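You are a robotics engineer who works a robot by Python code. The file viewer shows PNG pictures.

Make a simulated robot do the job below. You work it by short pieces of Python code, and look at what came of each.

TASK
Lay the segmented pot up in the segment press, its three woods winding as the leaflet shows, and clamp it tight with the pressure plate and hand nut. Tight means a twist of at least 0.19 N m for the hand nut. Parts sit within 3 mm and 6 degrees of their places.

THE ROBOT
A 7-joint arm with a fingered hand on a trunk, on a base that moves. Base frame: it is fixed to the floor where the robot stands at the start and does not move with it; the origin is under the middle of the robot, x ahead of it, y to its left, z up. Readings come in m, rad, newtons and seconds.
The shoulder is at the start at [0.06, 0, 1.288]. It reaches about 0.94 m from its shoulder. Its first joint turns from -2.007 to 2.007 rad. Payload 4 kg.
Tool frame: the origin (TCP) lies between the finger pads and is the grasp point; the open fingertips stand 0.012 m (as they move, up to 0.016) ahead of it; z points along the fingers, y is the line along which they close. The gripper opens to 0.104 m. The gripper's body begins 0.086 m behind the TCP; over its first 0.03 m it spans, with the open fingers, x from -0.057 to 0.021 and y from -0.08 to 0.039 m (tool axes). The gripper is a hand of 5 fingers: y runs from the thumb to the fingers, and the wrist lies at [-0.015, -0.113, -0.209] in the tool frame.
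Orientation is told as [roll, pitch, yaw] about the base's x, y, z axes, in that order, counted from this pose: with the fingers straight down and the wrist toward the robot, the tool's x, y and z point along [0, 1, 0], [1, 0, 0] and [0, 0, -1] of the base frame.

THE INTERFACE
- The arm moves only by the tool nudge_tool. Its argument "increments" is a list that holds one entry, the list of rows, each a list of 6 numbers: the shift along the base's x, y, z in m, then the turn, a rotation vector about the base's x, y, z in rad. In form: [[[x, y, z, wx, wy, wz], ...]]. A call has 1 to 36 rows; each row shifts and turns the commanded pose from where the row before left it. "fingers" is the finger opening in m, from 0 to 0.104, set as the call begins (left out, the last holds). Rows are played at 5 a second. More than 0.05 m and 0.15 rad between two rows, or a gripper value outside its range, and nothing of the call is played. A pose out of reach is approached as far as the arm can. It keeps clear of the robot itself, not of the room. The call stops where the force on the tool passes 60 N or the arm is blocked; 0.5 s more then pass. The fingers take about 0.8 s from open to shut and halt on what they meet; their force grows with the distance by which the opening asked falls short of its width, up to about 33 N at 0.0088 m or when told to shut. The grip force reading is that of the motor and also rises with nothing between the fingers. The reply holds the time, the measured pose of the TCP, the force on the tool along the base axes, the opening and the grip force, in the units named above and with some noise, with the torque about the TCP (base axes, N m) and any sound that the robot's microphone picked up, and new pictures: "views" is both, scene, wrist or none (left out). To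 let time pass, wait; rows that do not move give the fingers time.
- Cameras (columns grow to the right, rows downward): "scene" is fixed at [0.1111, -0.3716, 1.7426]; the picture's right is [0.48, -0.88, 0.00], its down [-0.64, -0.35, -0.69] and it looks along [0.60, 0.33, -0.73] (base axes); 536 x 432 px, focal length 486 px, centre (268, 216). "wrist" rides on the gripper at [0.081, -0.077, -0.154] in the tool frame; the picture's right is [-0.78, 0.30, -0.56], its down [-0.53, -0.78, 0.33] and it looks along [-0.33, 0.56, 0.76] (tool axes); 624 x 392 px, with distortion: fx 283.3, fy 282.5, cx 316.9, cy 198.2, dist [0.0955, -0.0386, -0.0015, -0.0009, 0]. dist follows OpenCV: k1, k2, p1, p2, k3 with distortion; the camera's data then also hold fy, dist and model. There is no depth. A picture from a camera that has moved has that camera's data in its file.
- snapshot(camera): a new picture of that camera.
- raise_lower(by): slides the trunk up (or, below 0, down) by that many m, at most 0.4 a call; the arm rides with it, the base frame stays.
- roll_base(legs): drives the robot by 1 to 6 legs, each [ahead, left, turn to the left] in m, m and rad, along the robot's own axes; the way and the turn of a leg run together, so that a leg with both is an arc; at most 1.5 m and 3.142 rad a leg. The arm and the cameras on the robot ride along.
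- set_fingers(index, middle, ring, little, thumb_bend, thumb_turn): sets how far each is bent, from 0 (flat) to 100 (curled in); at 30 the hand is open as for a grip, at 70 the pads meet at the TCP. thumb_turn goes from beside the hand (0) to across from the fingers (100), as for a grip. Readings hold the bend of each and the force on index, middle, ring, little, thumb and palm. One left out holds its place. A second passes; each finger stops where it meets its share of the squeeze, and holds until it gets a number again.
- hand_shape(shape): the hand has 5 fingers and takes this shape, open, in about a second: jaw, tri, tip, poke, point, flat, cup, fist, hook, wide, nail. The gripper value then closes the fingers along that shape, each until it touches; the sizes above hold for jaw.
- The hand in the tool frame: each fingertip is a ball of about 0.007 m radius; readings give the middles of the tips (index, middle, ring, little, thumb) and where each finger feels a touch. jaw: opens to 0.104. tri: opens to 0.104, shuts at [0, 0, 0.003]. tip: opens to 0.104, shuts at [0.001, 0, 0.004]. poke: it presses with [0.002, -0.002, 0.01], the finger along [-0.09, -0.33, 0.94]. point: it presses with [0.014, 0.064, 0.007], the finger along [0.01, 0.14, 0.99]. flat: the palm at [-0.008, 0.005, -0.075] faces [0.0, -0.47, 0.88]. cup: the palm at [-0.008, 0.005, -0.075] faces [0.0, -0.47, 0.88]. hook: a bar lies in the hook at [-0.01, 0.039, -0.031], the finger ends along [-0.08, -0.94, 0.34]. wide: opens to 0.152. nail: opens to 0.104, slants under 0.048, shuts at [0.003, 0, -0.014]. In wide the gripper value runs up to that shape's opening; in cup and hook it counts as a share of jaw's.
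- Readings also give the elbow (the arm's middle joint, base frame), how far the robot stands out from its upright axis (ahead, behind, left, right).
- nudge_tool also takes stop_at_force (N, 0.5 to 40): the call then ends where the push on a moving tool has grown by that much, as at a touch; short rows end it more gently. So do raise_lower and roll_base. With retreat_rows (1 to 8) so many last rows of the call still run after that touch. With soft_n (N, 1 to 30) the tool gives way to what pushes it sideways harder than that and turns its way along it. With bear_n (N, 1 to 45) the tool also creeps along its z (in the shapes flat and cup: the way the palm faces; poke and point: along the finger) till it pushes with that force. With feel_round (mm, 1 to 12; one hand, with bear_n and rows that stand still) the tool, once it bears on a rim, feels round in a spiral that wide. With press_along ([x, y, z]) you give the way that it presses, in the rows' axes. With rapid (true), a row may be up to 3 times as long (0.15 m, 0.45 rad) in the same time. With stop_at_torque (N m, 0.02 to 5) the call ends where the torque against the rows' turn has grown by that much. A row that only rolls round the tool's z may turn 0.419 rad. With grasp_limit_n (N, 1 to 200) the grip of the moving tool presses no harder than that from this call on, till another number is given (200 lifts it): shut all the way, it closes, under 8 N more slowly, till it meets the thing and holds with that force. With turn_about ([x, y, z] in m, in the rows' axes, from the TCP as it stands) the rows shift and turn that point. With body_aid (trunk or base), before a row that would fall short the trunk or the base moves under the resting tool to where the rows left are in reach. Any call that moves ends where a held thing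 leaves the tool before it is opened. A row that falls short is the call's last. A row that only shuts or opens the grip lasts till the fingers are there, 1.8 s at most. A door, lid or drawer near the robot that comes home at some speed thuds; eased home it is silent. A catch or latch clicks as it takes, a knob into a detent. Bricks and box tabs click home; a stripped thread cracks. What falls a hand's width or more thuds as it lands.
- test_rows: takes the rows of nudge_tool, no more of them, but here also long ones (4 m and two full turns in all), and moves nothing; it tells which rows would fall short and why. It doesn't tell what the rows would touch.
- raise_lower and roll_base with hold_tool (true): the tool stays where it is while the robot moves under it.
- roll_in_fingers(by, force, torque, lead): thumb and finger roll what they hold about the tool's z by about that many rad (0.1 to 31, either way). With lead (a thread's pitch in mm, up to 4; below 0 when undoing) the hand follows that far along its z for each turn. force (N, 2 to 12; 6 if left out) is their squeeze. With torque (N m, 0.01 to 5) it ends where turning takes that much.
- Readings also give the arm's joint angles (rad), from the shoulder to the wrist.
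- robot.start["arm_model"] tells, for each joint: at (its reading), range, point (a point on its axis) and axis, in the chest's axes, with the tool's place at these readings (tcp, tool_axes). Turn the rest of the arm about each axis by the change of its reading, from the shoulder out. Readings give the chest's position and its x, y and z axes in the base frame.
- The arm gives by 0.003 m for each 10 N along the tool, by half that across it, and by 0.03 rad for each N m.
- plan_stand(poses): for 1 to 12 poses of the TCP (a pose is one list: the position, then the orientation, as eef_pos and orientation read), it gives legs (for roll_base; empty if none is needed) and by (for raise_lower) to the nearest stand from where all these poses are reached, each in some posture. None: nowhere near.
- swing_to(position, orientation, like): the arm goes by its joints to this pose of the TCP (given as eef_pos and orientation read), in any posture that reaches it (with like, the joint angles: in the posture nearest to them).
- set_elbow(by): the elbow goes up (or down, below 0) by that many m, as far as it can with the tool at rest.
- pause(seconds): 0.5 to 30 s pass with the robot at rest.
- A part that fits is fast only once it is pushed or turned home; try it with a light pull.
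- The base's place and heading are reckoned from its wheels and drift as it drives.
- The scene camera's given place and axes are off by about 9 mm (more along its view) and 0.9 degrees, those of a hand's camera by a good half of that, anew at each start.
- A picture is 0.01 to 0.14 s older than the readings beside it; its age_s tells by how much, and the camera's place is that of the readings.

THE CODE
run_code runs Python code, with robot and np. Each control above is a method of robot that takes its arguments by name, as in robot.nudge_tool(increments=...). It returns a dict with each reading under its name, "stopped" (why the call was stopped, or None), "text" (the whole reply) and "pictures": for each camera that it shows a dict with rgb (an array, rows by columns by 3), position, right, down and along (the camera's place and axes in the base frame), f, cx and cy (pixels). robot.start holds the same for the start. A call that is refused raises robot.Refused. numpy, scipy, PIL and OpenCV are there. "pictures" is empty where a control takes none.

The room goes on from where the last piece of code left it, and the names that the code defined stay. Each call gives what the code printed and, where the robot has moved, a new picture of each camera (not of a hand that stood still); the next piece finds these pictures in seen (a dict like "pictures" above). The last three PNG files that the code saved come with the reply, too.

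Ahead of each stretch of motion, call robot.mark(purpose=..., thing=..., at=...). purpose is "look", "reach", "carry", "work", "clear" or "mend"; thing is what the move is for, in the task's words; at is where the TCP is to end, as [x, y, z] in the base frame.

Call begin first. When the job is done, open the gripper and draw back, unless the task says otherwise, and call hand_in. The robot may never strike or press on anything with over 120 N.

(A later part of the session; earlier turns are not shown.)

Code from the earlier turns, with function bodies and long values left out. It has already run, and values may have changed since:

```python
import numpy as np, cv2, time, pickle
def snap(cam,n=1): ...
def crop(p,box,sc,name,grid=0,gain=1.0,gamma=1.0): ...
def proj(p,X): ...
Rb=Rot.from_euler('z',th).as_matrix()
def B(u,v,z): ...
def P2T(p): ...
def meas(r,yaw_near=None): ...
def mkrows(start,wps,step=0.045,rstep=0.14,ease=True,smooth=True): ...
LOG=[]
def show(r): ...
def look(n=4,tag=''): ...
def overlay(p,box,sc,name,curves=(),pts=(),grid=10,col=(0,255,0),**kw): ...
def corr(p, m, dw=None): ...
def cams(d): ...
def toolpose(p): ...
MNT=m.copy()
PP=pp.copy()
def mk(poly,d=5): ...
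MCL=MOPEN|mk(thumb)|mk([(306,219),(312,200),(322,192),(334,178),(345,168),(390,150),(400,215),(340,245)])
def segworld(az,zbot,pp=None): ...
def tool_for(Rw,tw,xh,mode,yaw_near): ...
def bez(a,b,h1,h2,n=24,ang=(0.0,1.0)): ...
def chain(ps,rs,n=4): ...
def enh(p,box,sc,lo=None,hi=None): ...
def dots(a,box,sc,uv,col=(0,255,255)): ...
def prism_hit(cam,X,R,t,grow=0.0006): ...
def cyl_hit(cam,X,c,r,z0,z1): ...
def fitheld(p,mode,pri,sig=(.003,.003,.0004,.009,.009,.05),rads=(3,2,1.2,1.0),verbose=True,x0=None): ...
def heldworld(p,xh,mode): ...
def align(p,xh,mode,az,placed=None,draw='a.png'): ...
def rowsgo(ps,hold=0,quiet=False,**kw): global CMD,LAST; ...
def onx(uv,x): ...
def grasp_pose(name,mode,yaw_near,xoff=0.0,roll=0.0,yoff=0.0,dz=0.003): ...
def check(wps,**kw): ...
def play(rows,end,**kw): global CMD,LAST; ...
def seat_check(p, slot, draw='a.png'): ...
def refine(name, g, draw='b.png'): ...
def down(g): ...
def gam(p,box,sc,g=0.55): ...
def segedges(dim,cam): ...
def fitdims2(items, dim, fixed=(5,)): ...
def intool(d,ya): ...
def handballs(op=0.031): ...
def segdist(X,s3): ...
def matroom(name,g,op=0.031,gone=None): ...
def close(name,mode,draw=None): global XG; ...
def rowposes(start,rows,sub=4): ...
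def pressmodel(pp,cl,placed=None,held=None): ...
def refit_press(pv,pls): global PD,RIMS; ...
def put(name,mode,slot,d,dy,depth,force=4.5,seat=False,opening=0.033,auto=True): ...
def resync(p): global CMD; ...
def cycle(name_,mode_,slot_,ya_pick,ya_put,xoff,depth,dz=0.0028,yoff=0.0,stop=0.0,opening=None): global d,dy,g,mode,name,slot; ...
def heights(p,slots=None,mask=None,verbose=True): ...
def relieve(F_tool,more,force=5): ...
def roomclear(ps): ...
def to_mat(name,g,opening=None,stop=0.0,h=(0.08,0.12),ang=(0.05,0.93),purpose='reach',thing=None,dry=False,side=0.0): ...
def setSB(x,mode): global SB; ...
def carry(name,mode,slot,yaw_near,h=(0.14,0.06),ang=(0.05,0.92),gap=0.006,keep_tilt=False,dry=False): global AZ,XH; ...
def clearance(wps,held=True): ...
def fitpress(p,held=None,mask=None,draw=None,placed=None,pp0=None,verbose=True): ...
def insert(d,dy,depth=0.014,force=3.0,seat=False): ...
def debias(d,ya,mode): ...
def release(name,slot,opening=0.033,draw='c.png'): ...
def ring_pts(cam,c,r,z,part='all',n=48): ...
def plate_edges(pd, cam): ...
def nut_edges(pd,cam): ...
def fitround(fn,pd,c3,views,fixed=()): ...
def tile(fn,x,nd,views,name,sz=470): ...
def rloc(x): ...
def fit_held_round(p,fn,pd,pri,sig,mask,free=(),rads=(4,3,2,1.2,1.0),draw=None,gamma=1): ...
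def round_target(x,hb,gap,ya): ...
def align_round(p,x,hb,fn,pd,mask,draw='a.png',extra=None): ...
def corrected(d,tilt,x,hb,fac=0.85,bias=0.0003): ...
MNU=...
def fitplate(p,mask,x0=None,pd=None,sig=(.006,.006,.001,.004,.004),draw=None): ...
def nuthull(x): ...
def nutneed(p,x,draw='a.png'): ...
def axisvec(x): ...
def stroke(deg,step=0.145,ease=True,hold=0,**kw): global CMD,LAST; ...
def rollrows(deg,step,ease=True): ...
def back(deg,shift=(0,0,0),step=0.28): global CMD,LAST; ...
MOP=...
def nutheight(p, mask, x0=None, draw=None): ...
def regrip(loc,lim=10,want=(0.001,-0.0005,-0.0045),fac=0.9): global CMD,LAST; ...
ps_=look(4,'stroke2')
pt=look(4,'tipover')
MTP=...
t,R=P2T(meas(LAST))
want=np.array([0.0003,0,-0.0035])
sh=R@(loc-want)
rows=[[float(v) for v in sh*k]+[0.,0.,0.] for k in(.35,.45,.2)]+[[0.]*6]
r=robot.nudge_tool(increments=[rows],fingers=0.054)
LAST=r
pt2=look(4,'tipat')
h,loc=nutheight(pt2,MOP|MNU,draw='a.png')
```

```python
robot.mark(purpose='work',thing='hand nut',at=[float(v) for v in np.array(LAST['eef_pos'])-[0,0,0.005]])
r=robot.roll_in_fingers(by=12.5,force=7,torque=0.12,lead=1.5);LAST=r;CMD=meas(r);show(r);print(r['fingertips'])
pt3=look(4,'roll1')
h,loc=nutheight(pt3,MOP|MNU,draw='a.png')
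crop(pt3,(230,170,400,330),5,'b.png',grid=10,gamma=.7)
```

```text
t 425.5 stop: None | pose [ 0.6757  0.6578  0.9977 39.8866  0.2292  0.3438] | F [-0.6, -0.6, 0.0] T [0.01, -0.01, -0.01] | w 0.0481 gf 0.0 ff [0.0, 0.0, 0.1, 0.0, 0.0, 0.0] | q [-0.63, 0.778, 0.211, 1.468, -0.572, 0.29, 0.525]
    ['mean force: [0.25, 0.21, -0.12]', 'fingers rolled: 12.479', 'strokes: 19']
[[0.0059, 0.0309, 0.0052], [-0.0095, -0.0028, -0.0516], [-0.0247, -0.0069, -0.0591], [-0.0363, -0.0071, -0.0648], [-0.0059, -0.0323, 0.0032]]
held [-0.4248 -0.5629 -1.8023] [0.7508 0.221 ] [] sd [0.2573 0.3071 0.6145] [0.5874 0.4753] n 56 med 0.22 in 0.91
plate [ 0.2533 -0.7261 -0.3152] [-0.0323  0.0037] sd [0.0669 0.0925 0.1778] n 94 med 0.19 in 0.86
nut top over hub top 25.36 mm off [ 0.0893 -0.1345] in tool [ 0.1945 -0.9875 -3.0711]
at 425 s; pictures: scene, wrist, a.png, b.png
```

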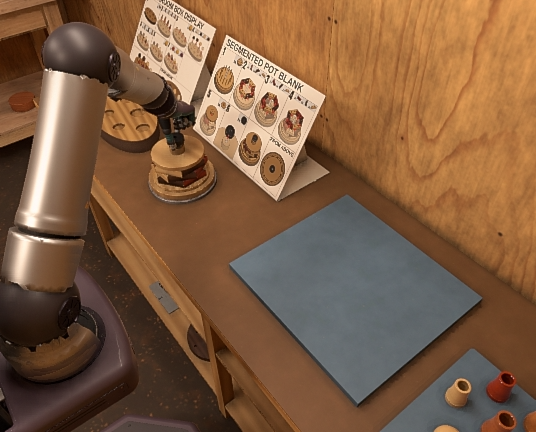

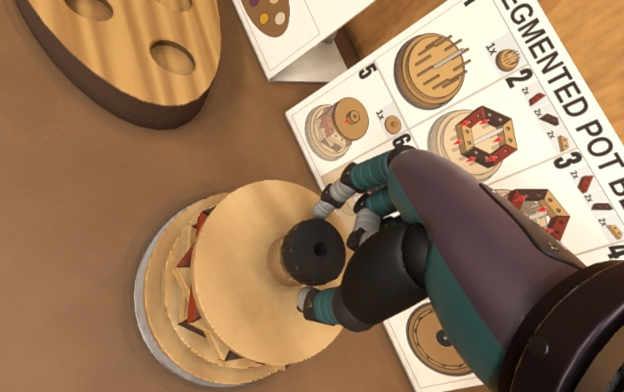

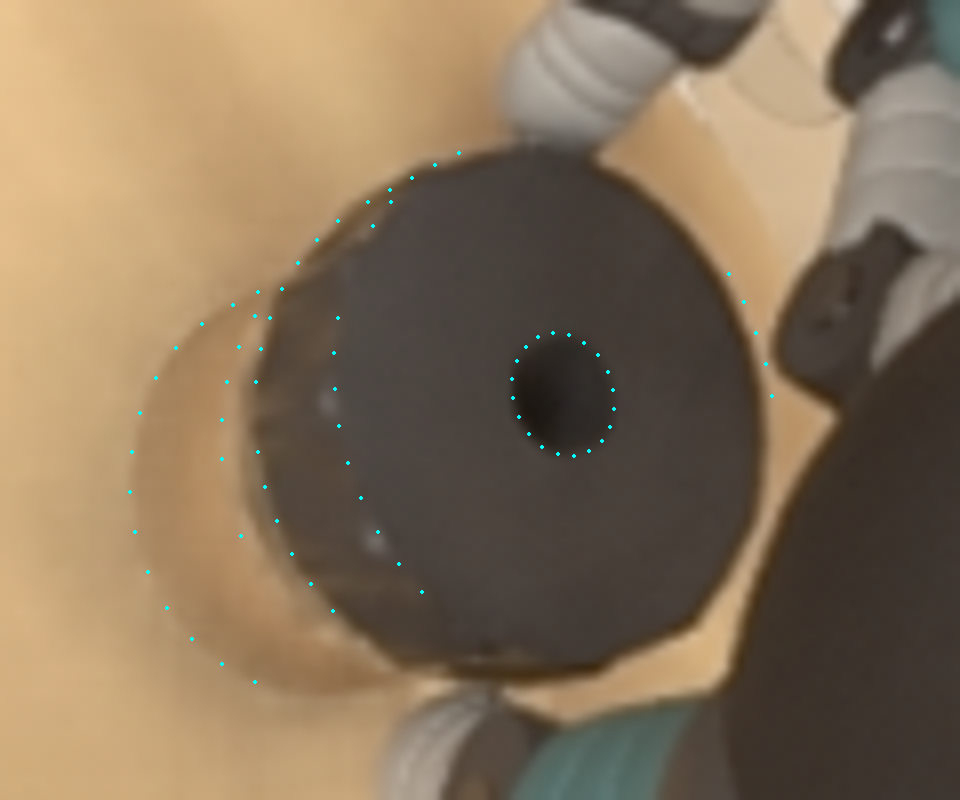

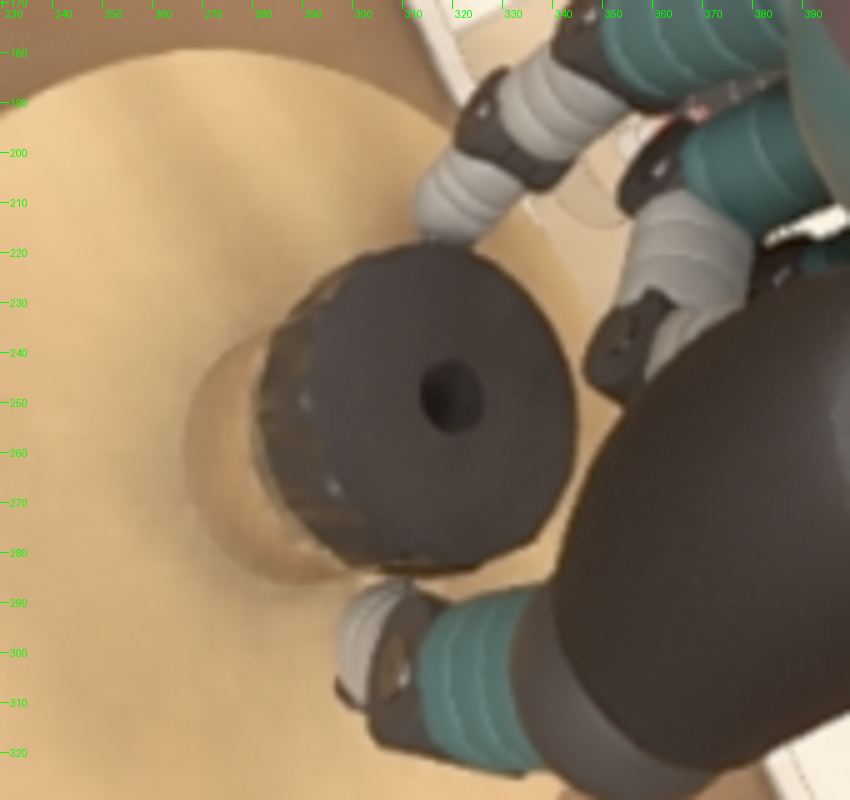

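```python
r=robot.roll_in_fingers(by=13,force=7,torque=0.12,lead=2.0);LAST=r;CMD=meas(r);show(r);print(r['fingertips'])
pt4=look(4,'roll2')
h,loc=nutheight(pt4,MOP|MNU,draw='a.png')
crop(pt4,(230,170,400,330),5,'b.png',grid=10,gamma=.7)
```

```text
t 434.7 stop: the twist at the wrist rose to the torque asked for | pose [ 0.6758  0.6577  0.9977 39.8866  0.2292  0.3438] | F [0.4, -0.4, -1.0] T [0.03, -0.02, -0.01] | w 0.048 gf 0.1 ff [0.0, 0.1, 0.0, 0.1, 0.0, 0.0] | q [-0.63, 0.778, 0.211, 1.468, -0.572, 0.29, 0.525]
    ['mean force: [-0.64, -0.57, -0.01]', 'fingers rolled: 1.955', 'strokes: 3', 'stopped: the twist at the wrist rose to the torque asked for']
[[-0.001, 0.0309, 0.0044], [-0.0095, -0.0028, -0.0516], [-0.0251, -0.006, -0.059], [-0.0362, -0.0063, -0.0652], [0.0012, -0.0329, 0.0029]]
held [-0.1825 -0.4807 -1.1459] [0.9261 0.1696] [] sd [0.2486 0.3096 0.5943] [0.6077 0.4641] n 58 med 0.19 in 0.83
plate [ 0.2009 -0.7544 -0.3768] [-0.0169 -0.0287] sd [0.0653 0.0905 0.1719] n 93 med 0.15 in 0.88
nut top over hub top 24.65 mm off [ 0.1194 -0.1114] in tool [ 0.2815 -1.0053 -2.3001]
at 435 s; pictures: scene, wrist, a.png, b.png
```

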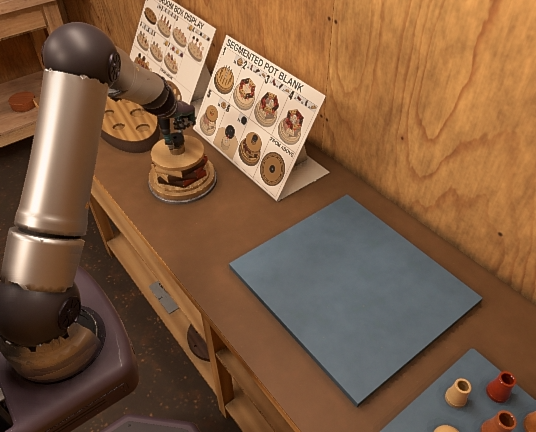

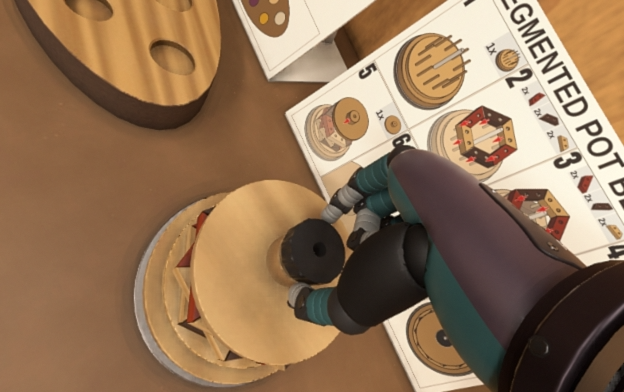

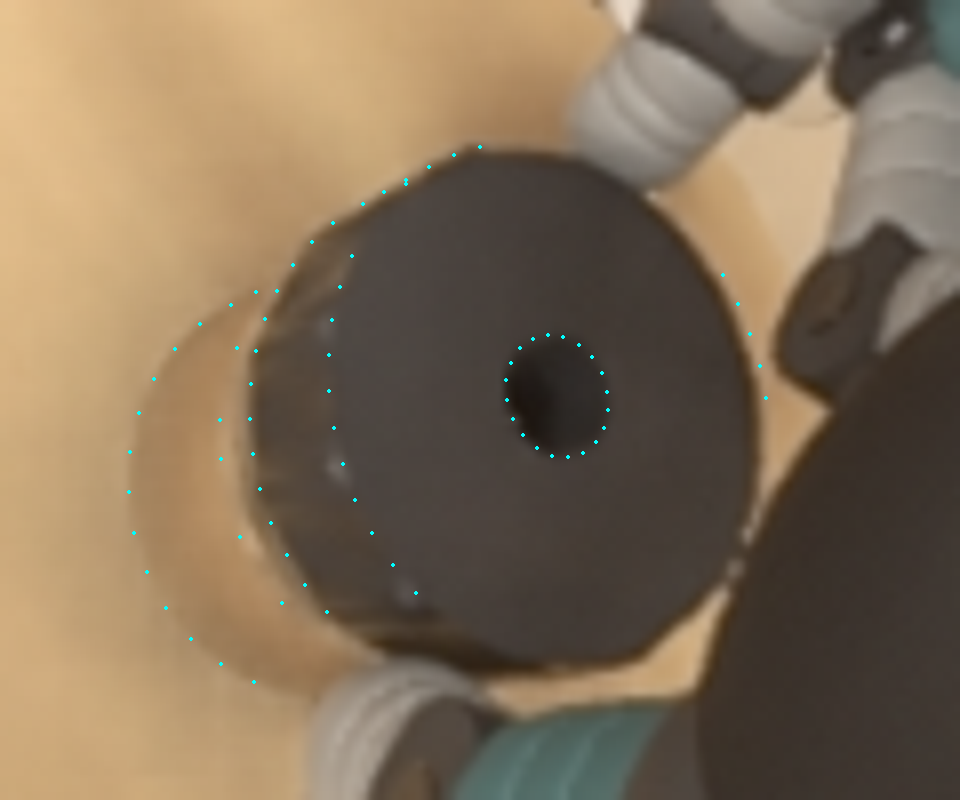

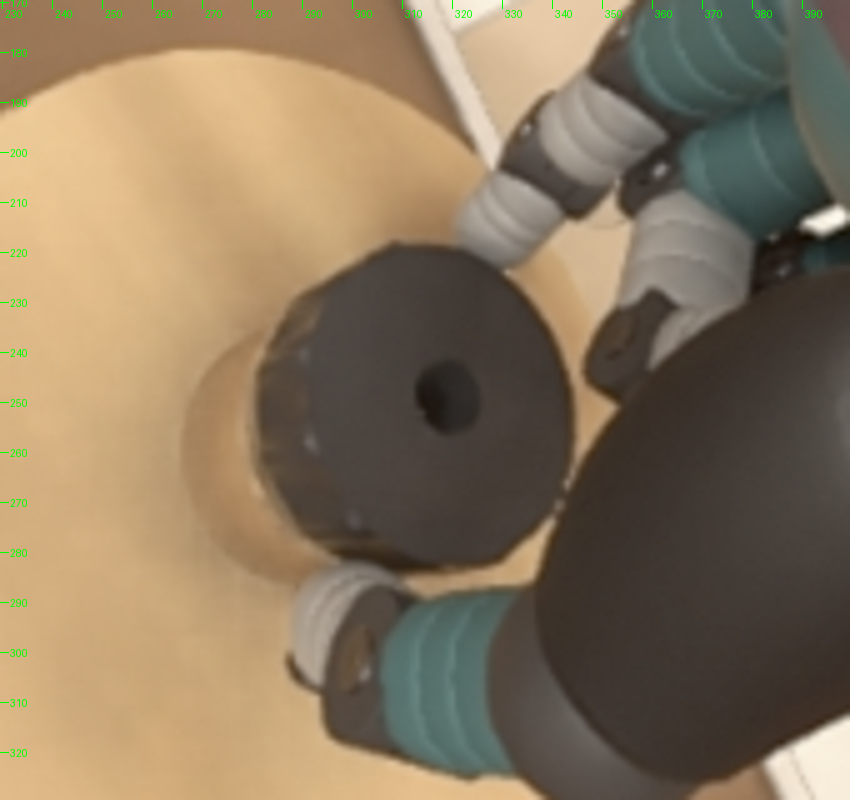

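```python
robot.mark(purpose='work',thing='hand nut',at=[float(v) for v in np.array(LAST['eef_pos'])-[0,0,0.001]])
t,R=P2T(meas(LAST));sh=R@np.array([0,-0.0003,0.001])
r=robot.nudge_tool(increments=[[[float(v) for v in sh]+[0.,0.,0.]]+[[0.]*6]*3],fingers=0.0,grasp_limit_n=20);LAST=r;CMD=meas(r);show(r);print(r['fingertips'])
pq0=look(4,'tight0')
rows=[[0,0,0,0,0,-0.03]]*34
r=robot.nudge_tool(increments=[rows],stop_at_torque=0.27);LAST=r;CMD=meas(r);show(r);print(r['fingertips'])
pq1=look(4,'tight1')
crop(pq0,(230,170,400,330),5,'a.png',grid=10,gamma=.6)
crop(pq1,(230,170,400,330),5,'b.png',grid=10,gamma=.6)
```

```text
t 436.2 stop: None | pose [ 0.6752  0.6577  0.9971 39.8866  0.2292  0.3438] | F [1.1, -0.3, 0.7] T [0.01, -0.01, -0.03] | w 0.0384 gf 20.1 ff [18.6, 0.0, 0.0, 0.1, 18.2, 0.0] | q [-0.632, 0.778, 0.208, 1.471, -0.572, 0.288, 0.527]
    ['mean force: [0.45, -0.25, 0.79]', 'touch: [[0.0003, 0.0221, 0.004], -, -, -, [0.0009, -0.023, 0.0027]]', "joints allow a turn about the tool's z of: [2.094, -1.92]"]
[[0.0011, 0.0259, 0.0036], [-0.0089, -0.0038, -0.0551], [-0.025, -0.0071, -0.0635], [-0.0356, -0.0082, -0.0684], [-0.0002, -0.028, 0.0036]]
t 439.3 stop: stopped in row 9: the torque grew by the amount asked; the commanded pose is now the measured one | pose [ 0.6749  0.6571  0.9968 28.1983  0.1719  0.4011] | F [2.9, -0.5, 0.2] T [0.01, -0.05, 0.16] | w 0.0373 gf 20.0 ff [19.2, 0.0, 0.1, 0.0, 16.9, 0.0] | q [-0.831, 0.77, -0.021, 1.47, -0.557, 0.321, 0.798]
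    ['touch: [[0.0003, 0.0224, 0.004], -, -, -, [-0.0011, -0.0217, 0.0036]]', "joints allow a turn about the tool's z of: [1.92, -2.269]", 'stopped in row 9: the torque grew by the amount asked; the commanded pose is now the measured one']
[[0.0011, 0.0259, 0.0036], [-0.0093, -0.0022, -0.0589], [-0.0254, -0.0041, -0.0663], [-0.0372, -0.0056, -0.0696], [-0.0002, -0.0274, 0.0032]]
at 439 s; pictures: scene, wrist, a.png, b.png
```

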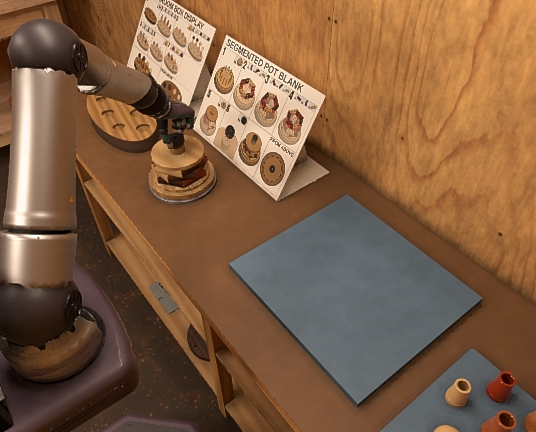

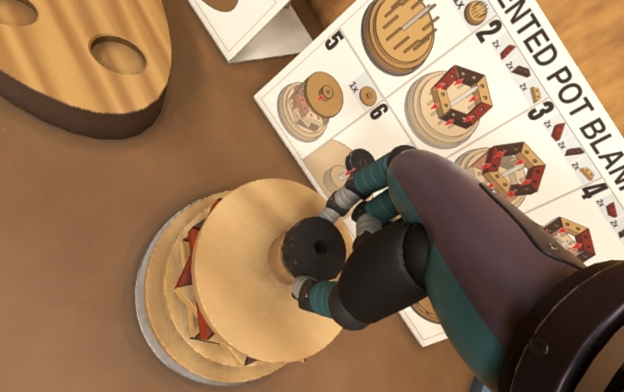

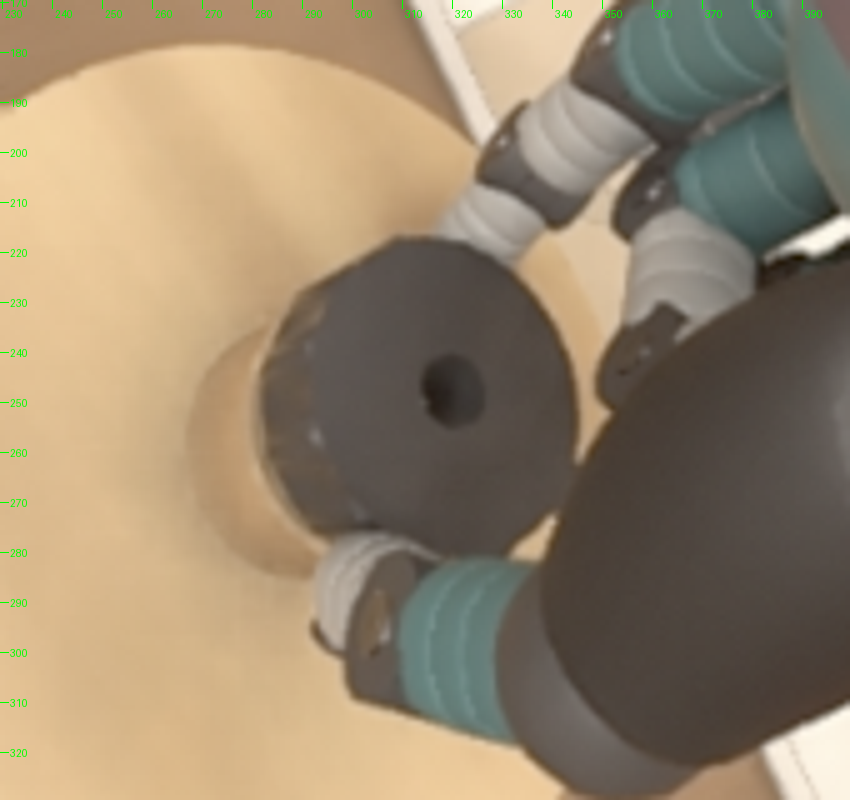

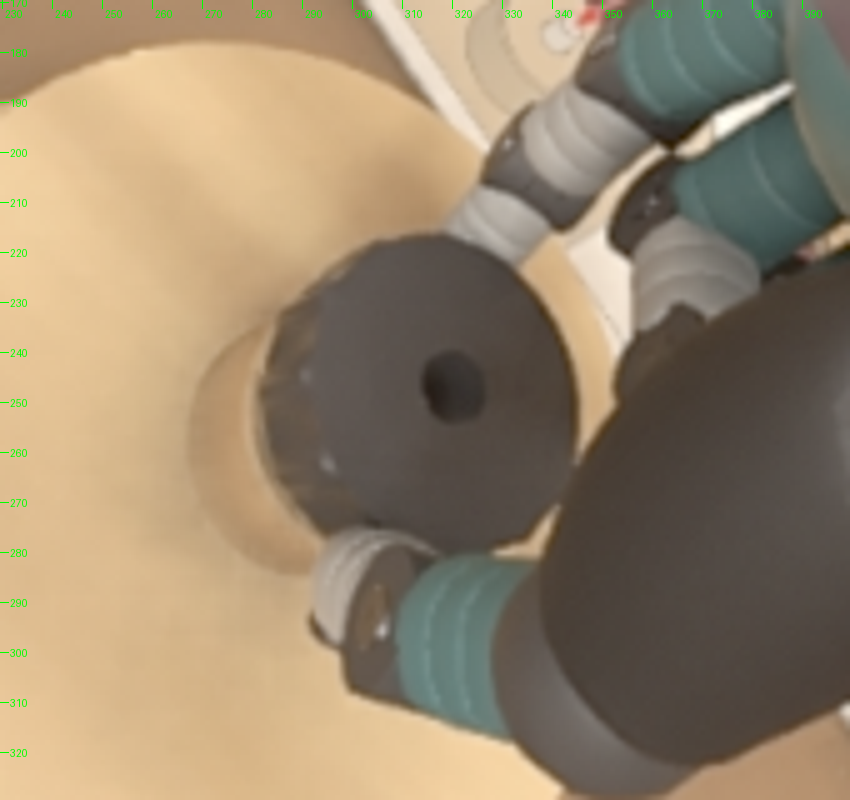

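```python
from scipy.ndimage import map_coordinates
def unwrap(p,mask,rr=np.arange(0.016,0.027,0.0001),dz=0):
    h,loc=nutheight(p,mask);c=corr(p,MNT);x=p['nutw']
    a=np.radians(np.arange(0,360,0.5))
    X=np.stack([x[0]+np.outer(rr,np.cos(a)),x[1]+np.outer(rr,np.sin(a)),np.full((len(rr),len(a)),x[2]+dz)],-1).reshape(-1,3)
    uv=proj(c,X@Rb.T)
    im=np.stack([map_coordinates(p['rgb'][...,k].astype(float),[uv[:,1],uv[:,0]],order=3) for k in range(3)],-1).reshape(len(rr),len(a),3)
    return im
ims=[unwrap(p_,MOP|MNU) for p_ in (pt3,pt4,pq0,pq1)]
big=np.vstack([np.vstack([i,np.full((4,720,3),255)]) for i in ims])
crop(big,(0,0,720,big.shape[0]),2,'a.png',grid=60,gamma=.55)
```

```text
held [-0.4248 -0.5629 -1.8023] [0.7508 0.221 ] [] sd [0.2573 0.3071 0.6145] [0.5874 0.4753] n 56 med 0.22 in 0.91
plate [ 0.2533 -0.7261 -0.3152] [-0.0323  0.0037] sd [0.0669 0.0925 0.1778] n 94 med 0.19 in 0.86
nut top over hub top 25.36 mm off [ 0.0893 -0.1345] in tool [ 0.1945 -0.9875 -3.0711]
held [-0.1825 -0.4807 -1.1459] [0.9261 0.1696] [] sd [0.2486 0.3096 0.5943] [0.6077 0.4641] n 58 med 0.19 in 0.83
plate [ 0.2009 -0.7544 -0.3768] [-0.0169 -0.0287] sd [0.0653 0.0905 0.1719] n 93 med 0.15 in 0.88
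nut top over hub top 24.65 mm off [ 0.1194 -0.1114] in tool [ 0.2815 -1.0053 -2.3001]
held [-0.4137  0.3868 -1.6487] [0.8179 0.2189] [] sd [0.2588 0.3179 0.613 ] [0.5982 0.4776] n 57 med 0.22 in 0.86
plate [ 0.3921 -1.3044 -0.6827] [ 0.0176 -0.0642] sd [0.0681 0.0862 0.1848] n 91 med 0.16 in 0.87
nut top over hub top 24.69 mm off [ 0.1109 -0.1812] in tool [ 0.1485 -0.2198 -2.9569]
held [ 0.0067  0.6071 -2.2369] [0.4081 0.088 ] [] sd [0.2731 0.3106 0.6351] [0.6137 0.5524] n 60 med 0.33 in 0.70
plate [-0.9364 -0.5695  0.0182] [-0.0126  0.0141] sd [0.0651 0.0841 0.1765] n 96 med 0.14 in 0.91
nut top over hub top 24.91 mm off [ 0.0416 -0.0244] in tool [ 0.5459  0.1693 -3.3424]
at 439 s; pictures: a.png
```

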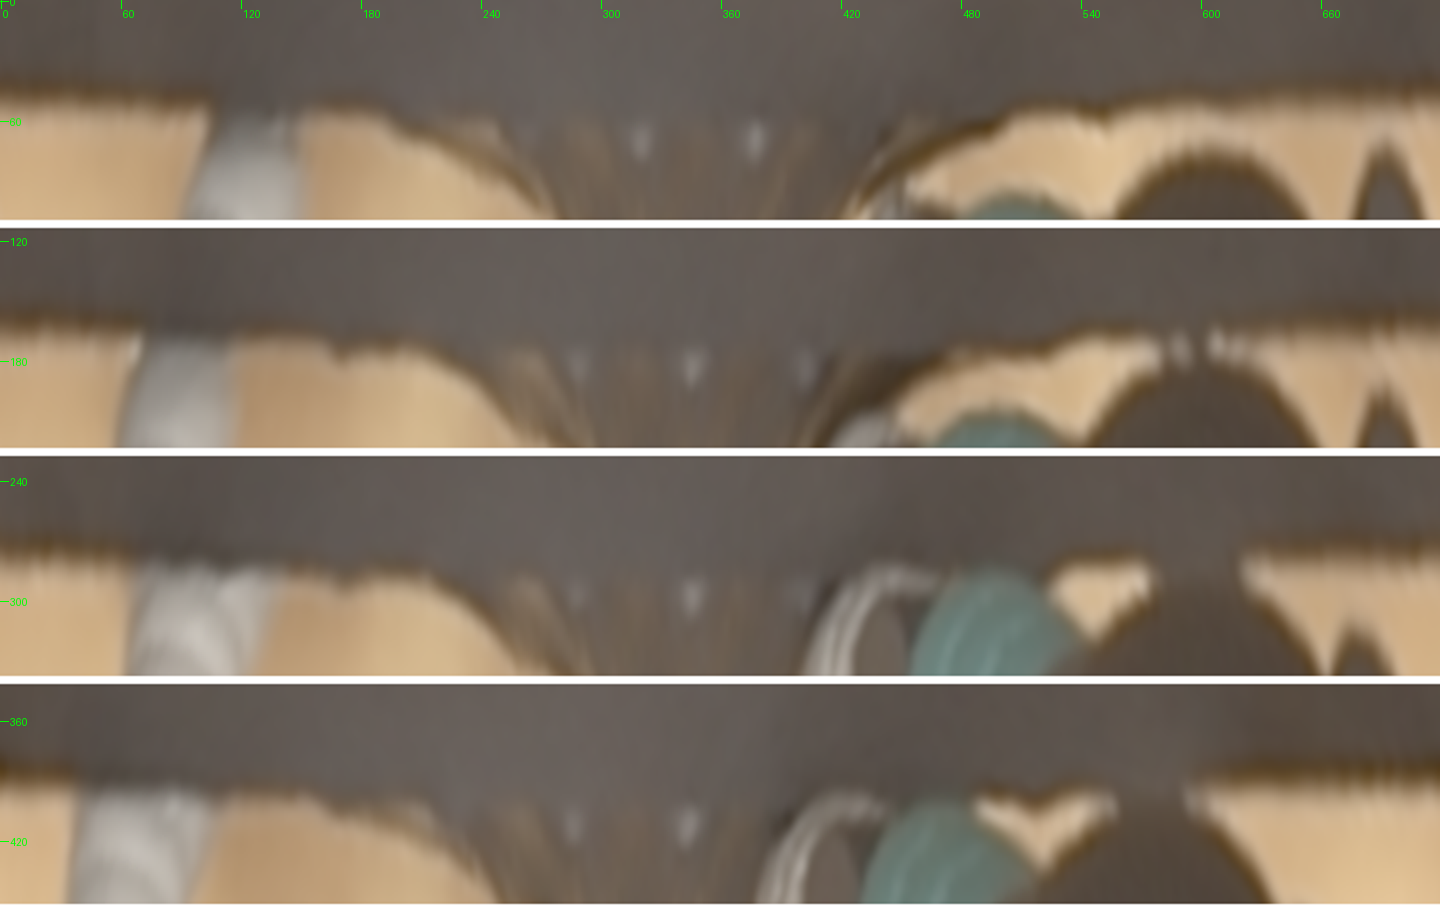

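```python
rows=[[0.]*6]*2+[[0,0,0,0,0,-0.025]]*4
r=robot.nudge_tool(increments=[rows],fingers=0.0,grasp_limit_n=30,stop_at_torque=0.26);LAST=r;CMD=meas(r);show(r);print(r['fingertips'])
pq2=look(4,'tight2')
ims=[unwrap(p_,MOP|MNU) for p_ in (pq0,pq1,pq2)]
big=np.vstack([np.vstack([i,np.full((4,720,3),255)]) for i in ims])
crop(big,(0,0,720,big.shape[0]),2,'a.png',grid=60,gamma=.55)
```

```text
t 440.8 stop: None | pose [ 0.6745  0.6563  0.9964 22.927   0.1719  0.6303] | F [-1.8, -0.8, -0.3] T [0.01, 0.02, 0.34] | w 0.0345 gf 29.6 ff [26.0, 0.0, 0.1, 0.0, 27.3, 0.0] | q [-0.902, 0.777, -0.101, 1.459, -0.548, 0.353, 0.906]
    ['touch: [[0.0007, 0.0234, 0.0036], -, -, -, [-0.0003, -0.022, 0.0037]]', "joints allow a turn about the tool's z of: [1.745, -2.269]"]
[[-0.0002, 0.0258, 0.005], [-0.0093, -0.0022, -0.0589], [-0.0254, -0.0041, -0.0663], [-0.0372, -0.0056, -0.0696], [-0.0006, -0.0258, 0.003]]
held [-0.4137  0.3868 -1.6487] [0.8179 0.2189] [] sd [0.2588 0.3179 0.613 ] [0.5982 0.4776] n 57 med 0.22 in 0.86
plate [ 0.3921 -1.3044 -0.6827] [ 0.0176 -0.0642] sd [0.0681 0.0862 0.1848] n 91 med 0.16 in 0.87
nut top over hub top 24.69 mm off [ 0.1109 -0.1812] in tool [ 0.1485 -0.2198 -2.9569]
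held [ 0.0067  0.6071 -2.2369] [0.4081 0.088 ] [] sd [0.2731 0.3106 0.6351] [0.6137 0.5524] n 60 med 0.33 in 0.70
plate [-0.9364 -0.5695  0.0182] [-0.0126  0.0141] sd [0.0651 0.0841 0.1765] n 96 med 0.14 in 0.91
nut top over hub top 24.91 mm off [ 0.0416 -0.0244] in tool [ 0.5459  0.1693 -3.3424]
held [-0.2787  0.6914 -2.4899] [ 0.7645 -0.1416] [] sd [0.2879 0.3207 0.662 ] [0.6092 0.5826] n 58 med 0.31 in 0.72
plate [ 0.4947 -1.315  -0.1758] [0.0134 0.0029] sd [0.0649 0.088  0.1788] n 95 med 0.15 in 0.89
nut top over hub top 24.81 mm off [ 0.0529 -0.0401] in tool [ 0.0326  0.36   -3.2554]
at 441 s; pictures: scene, wrist, a.png
```

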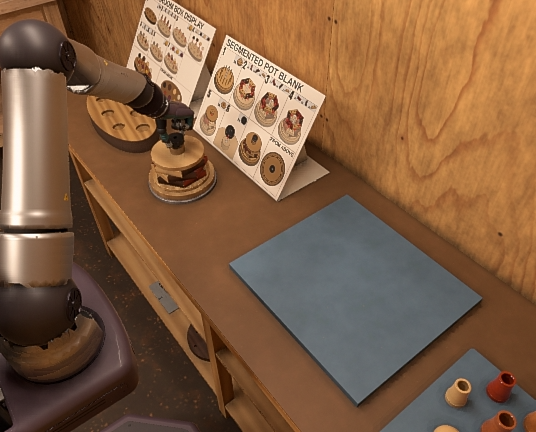

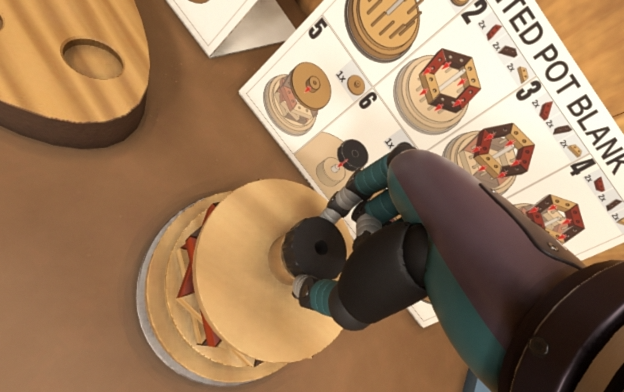

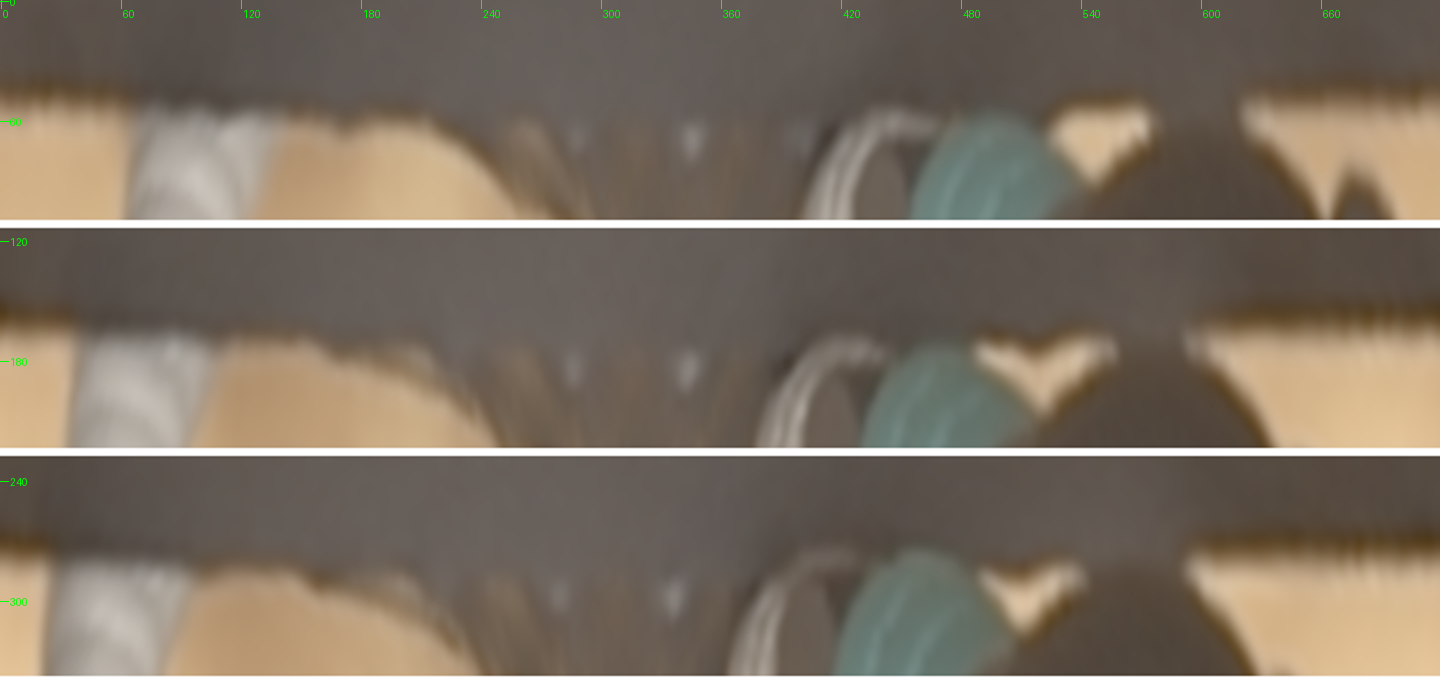

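```python
for p_ in (pq0,pq2):
    MH=MOP|MNU|MCL|mk(nuthull(np.r_[p_['nutloc'],0,0]),4);fitpress(p_,mask=MH|mk(p_['plhull'],3))
CMD=meas(LAST)
end=CMD.copy();end[0]-=0.085;end[1]-=0.04;end[2]+=0.11;end[4:]=0
path=bez(CMD,end,0.07,0.0)
rows,e=mkrows(CMD,path,step=0.035)
rows=[[0.]*6]*2+rows
print(len(rows),roomclear(path),robot.test_rows(increments=[rows])['text'][:40])
robot.mark(purpose='clear',thing='hand nut',at=[float(v) for v in B(*end[:3])])
r=play(rows,e,fingers=0.08,grasp_limit_n=200)
pf=look(6,'final');sf=snap('scene',6)
crop(pf,(0,0,624,392),2,'a.png')
crop(sf,(120,100,250,230),7,'b.png')
```

```text
press [ 0.4823 -1.1453 -0.3721] [ 0.007  -0.0123  0.0811] sd [0.0829 0.0974 0.3782] n 183 med 0.29 in 0.73
press [ 0.5424 -1.2393  0.2638] [ 0.007  -0.0179  0.0794] sd [0.0797 0.0966 0.3779] n 179 med 0.28 in 0.68
8 [0.1723 0.3315] every row is in reach
fingertips at the 
t 443.7 stop: None | pose [ 0.5896  0.618   1.1071 22.2968  0.1719  0.    ] | F [-0.8, -0.4, -0.1] T [-0.02, 0.0, -0.01] | w 0.0804 gf 0.1 ff [0.1, 0.0, 0.0, 0.0, 0.0, 0.1] | q [-1.004, 0.4, -0.101, 1.705, -0.553, 0.524, 0.932]
    ["joints allow a turn about the tool's z of: [2.094, -2.967]"]
at 444 s; pictures: scene, wrist, a.png, b.png
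```

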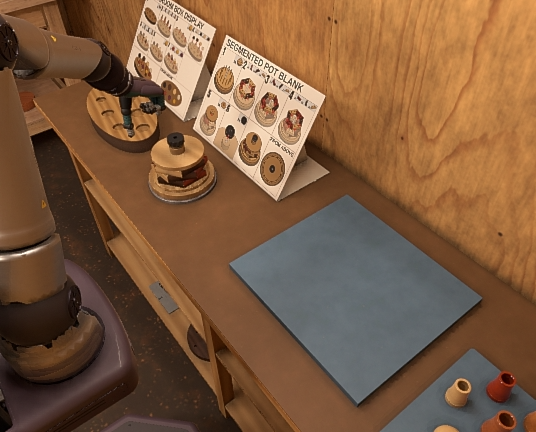

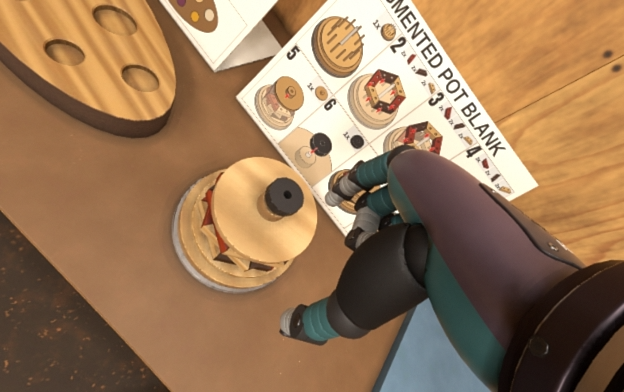

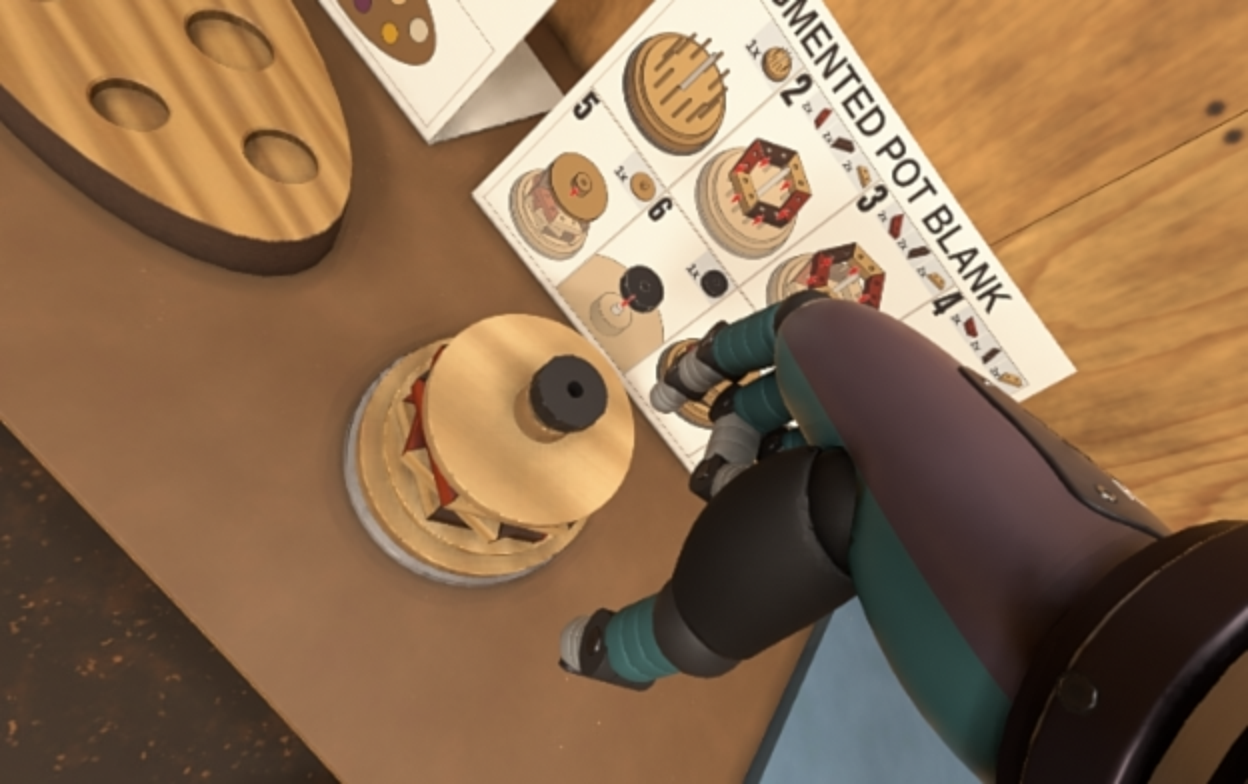

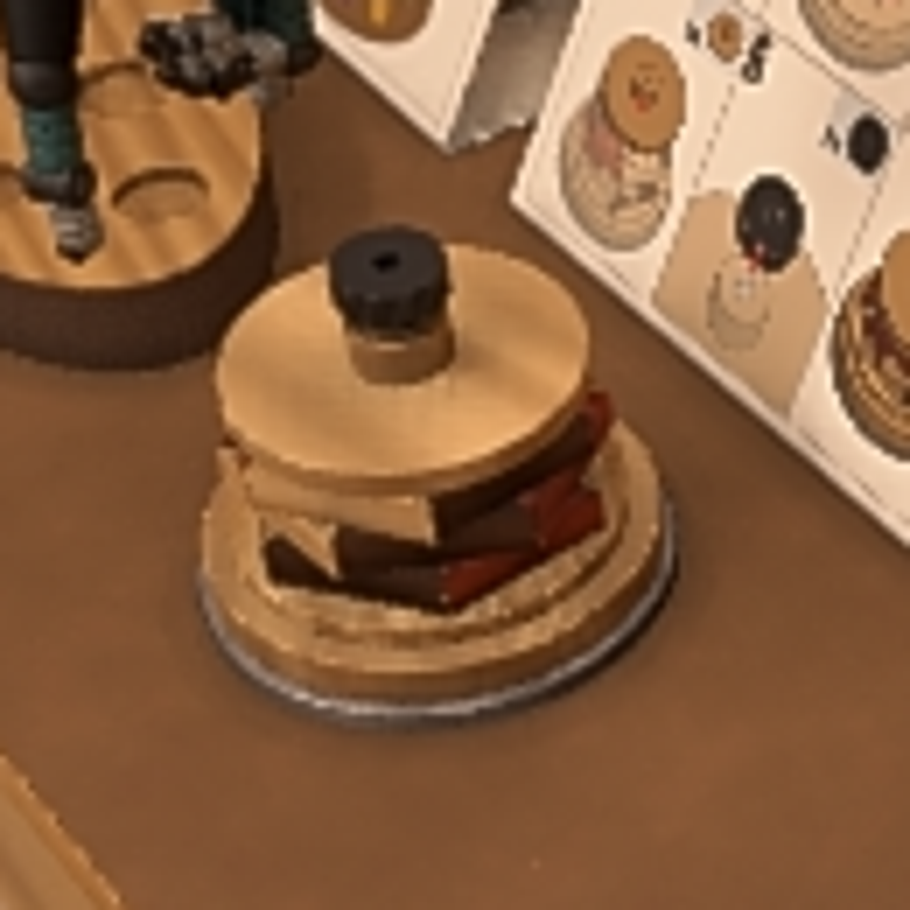

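```python
MF=mk(np.array([[322,165],[360,140],[624,140],[624,392],[275,392],[275,305],[335,280],[342,230]]),2)
t,R=toolpose(pf);x0=np.r_[R.T@(B(PP[0],PP[1],0.9987)-t),0,0]
h,loc=nutheight(pf,MF,x0=x0)
xp=fitpress(pf,mask=MF|mk(pf['plhull'],2)|mk(nuthull(np.r_[loc,0,0]),3))
overlay(pf,(165,145,330,300),6,'a.png',pts=np.vstack([pf['ppts'],pf['plpts']]),grid=0)
MH=MOP|MNU|MCL|mk(nuthull(np.r_[pq2['nutloc'],0,0]),4);fitpress(pq2,mask=MH|mk(pq2['plhull'],3))
overlay(pq2,(130,170,360,392),4.5,'b.png',pts=pq2['ppts'],grid=0)
print([ (r_['t'],r_['sound']) for _,r_ in LOG if r_.get('sound')][-5:])
```

```text
held [  4.2829  94.7868 110.2907] [0.5589 0.2161] [] sd [0.22   0.4776 0.7707] [0.4926 0.5468] n 94 med 0.16 in 0.91
plate [-0.1265 -0.4711 -0.5453] [-0.0638  0.0193] sd [0.145  0.1002 0.3266] n 117 med 0.16 in 0.93
nut top over hub top 24.39 mm off [ 0.1777 -0.1041] in tool [  4.9276  93.3083 107.8897]
press [-0.2788 -0.5565 -0.0312] [-0.0005  0.0004  0.0831] sd [0.1687 0.1108 0.5374] n 279 med 0.24 in 0.79
press [ 0.5424 -1.2393  0.2638] [ 0.007  -0.0179  0.0794] sd [0.0797 0.0966 0.3779] n 179 med 0.28 in 0.68
[]
at 444 s; pictures: a.png, b.png
```

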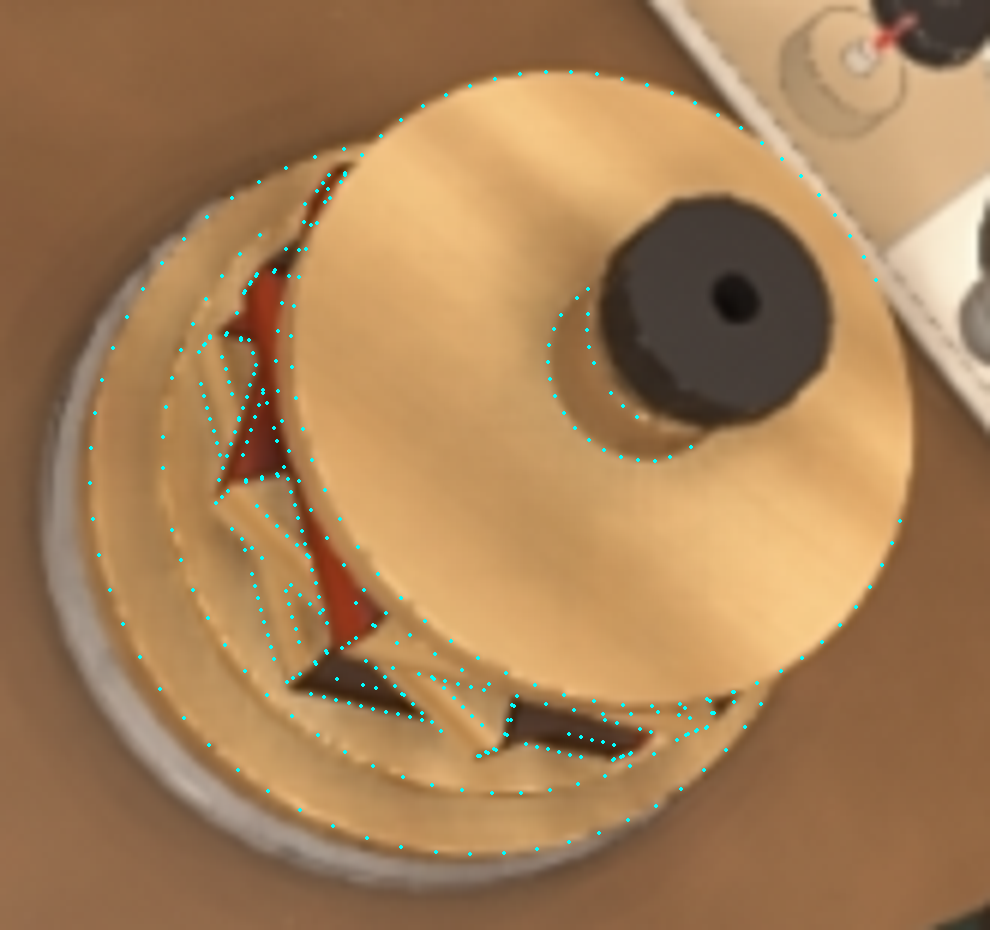

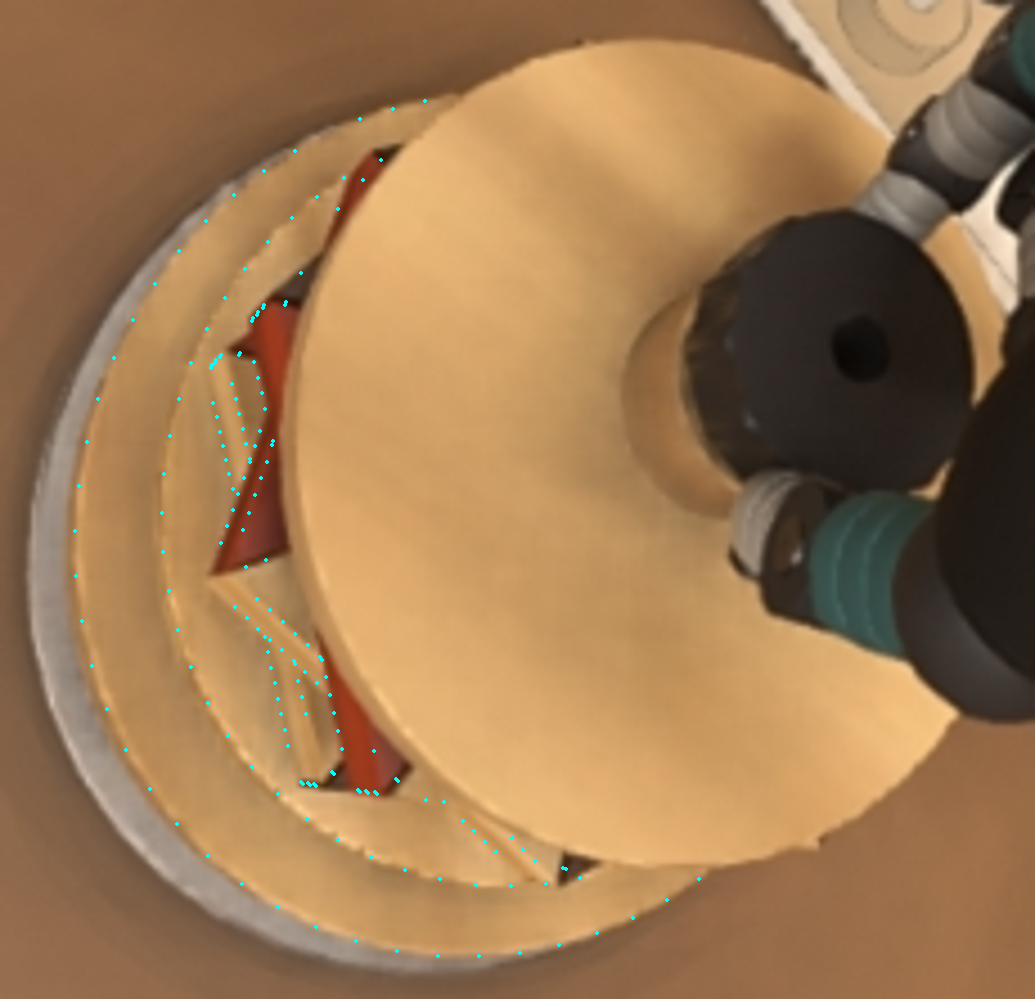

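Request:
hand_in()

```text
Handed in.
```

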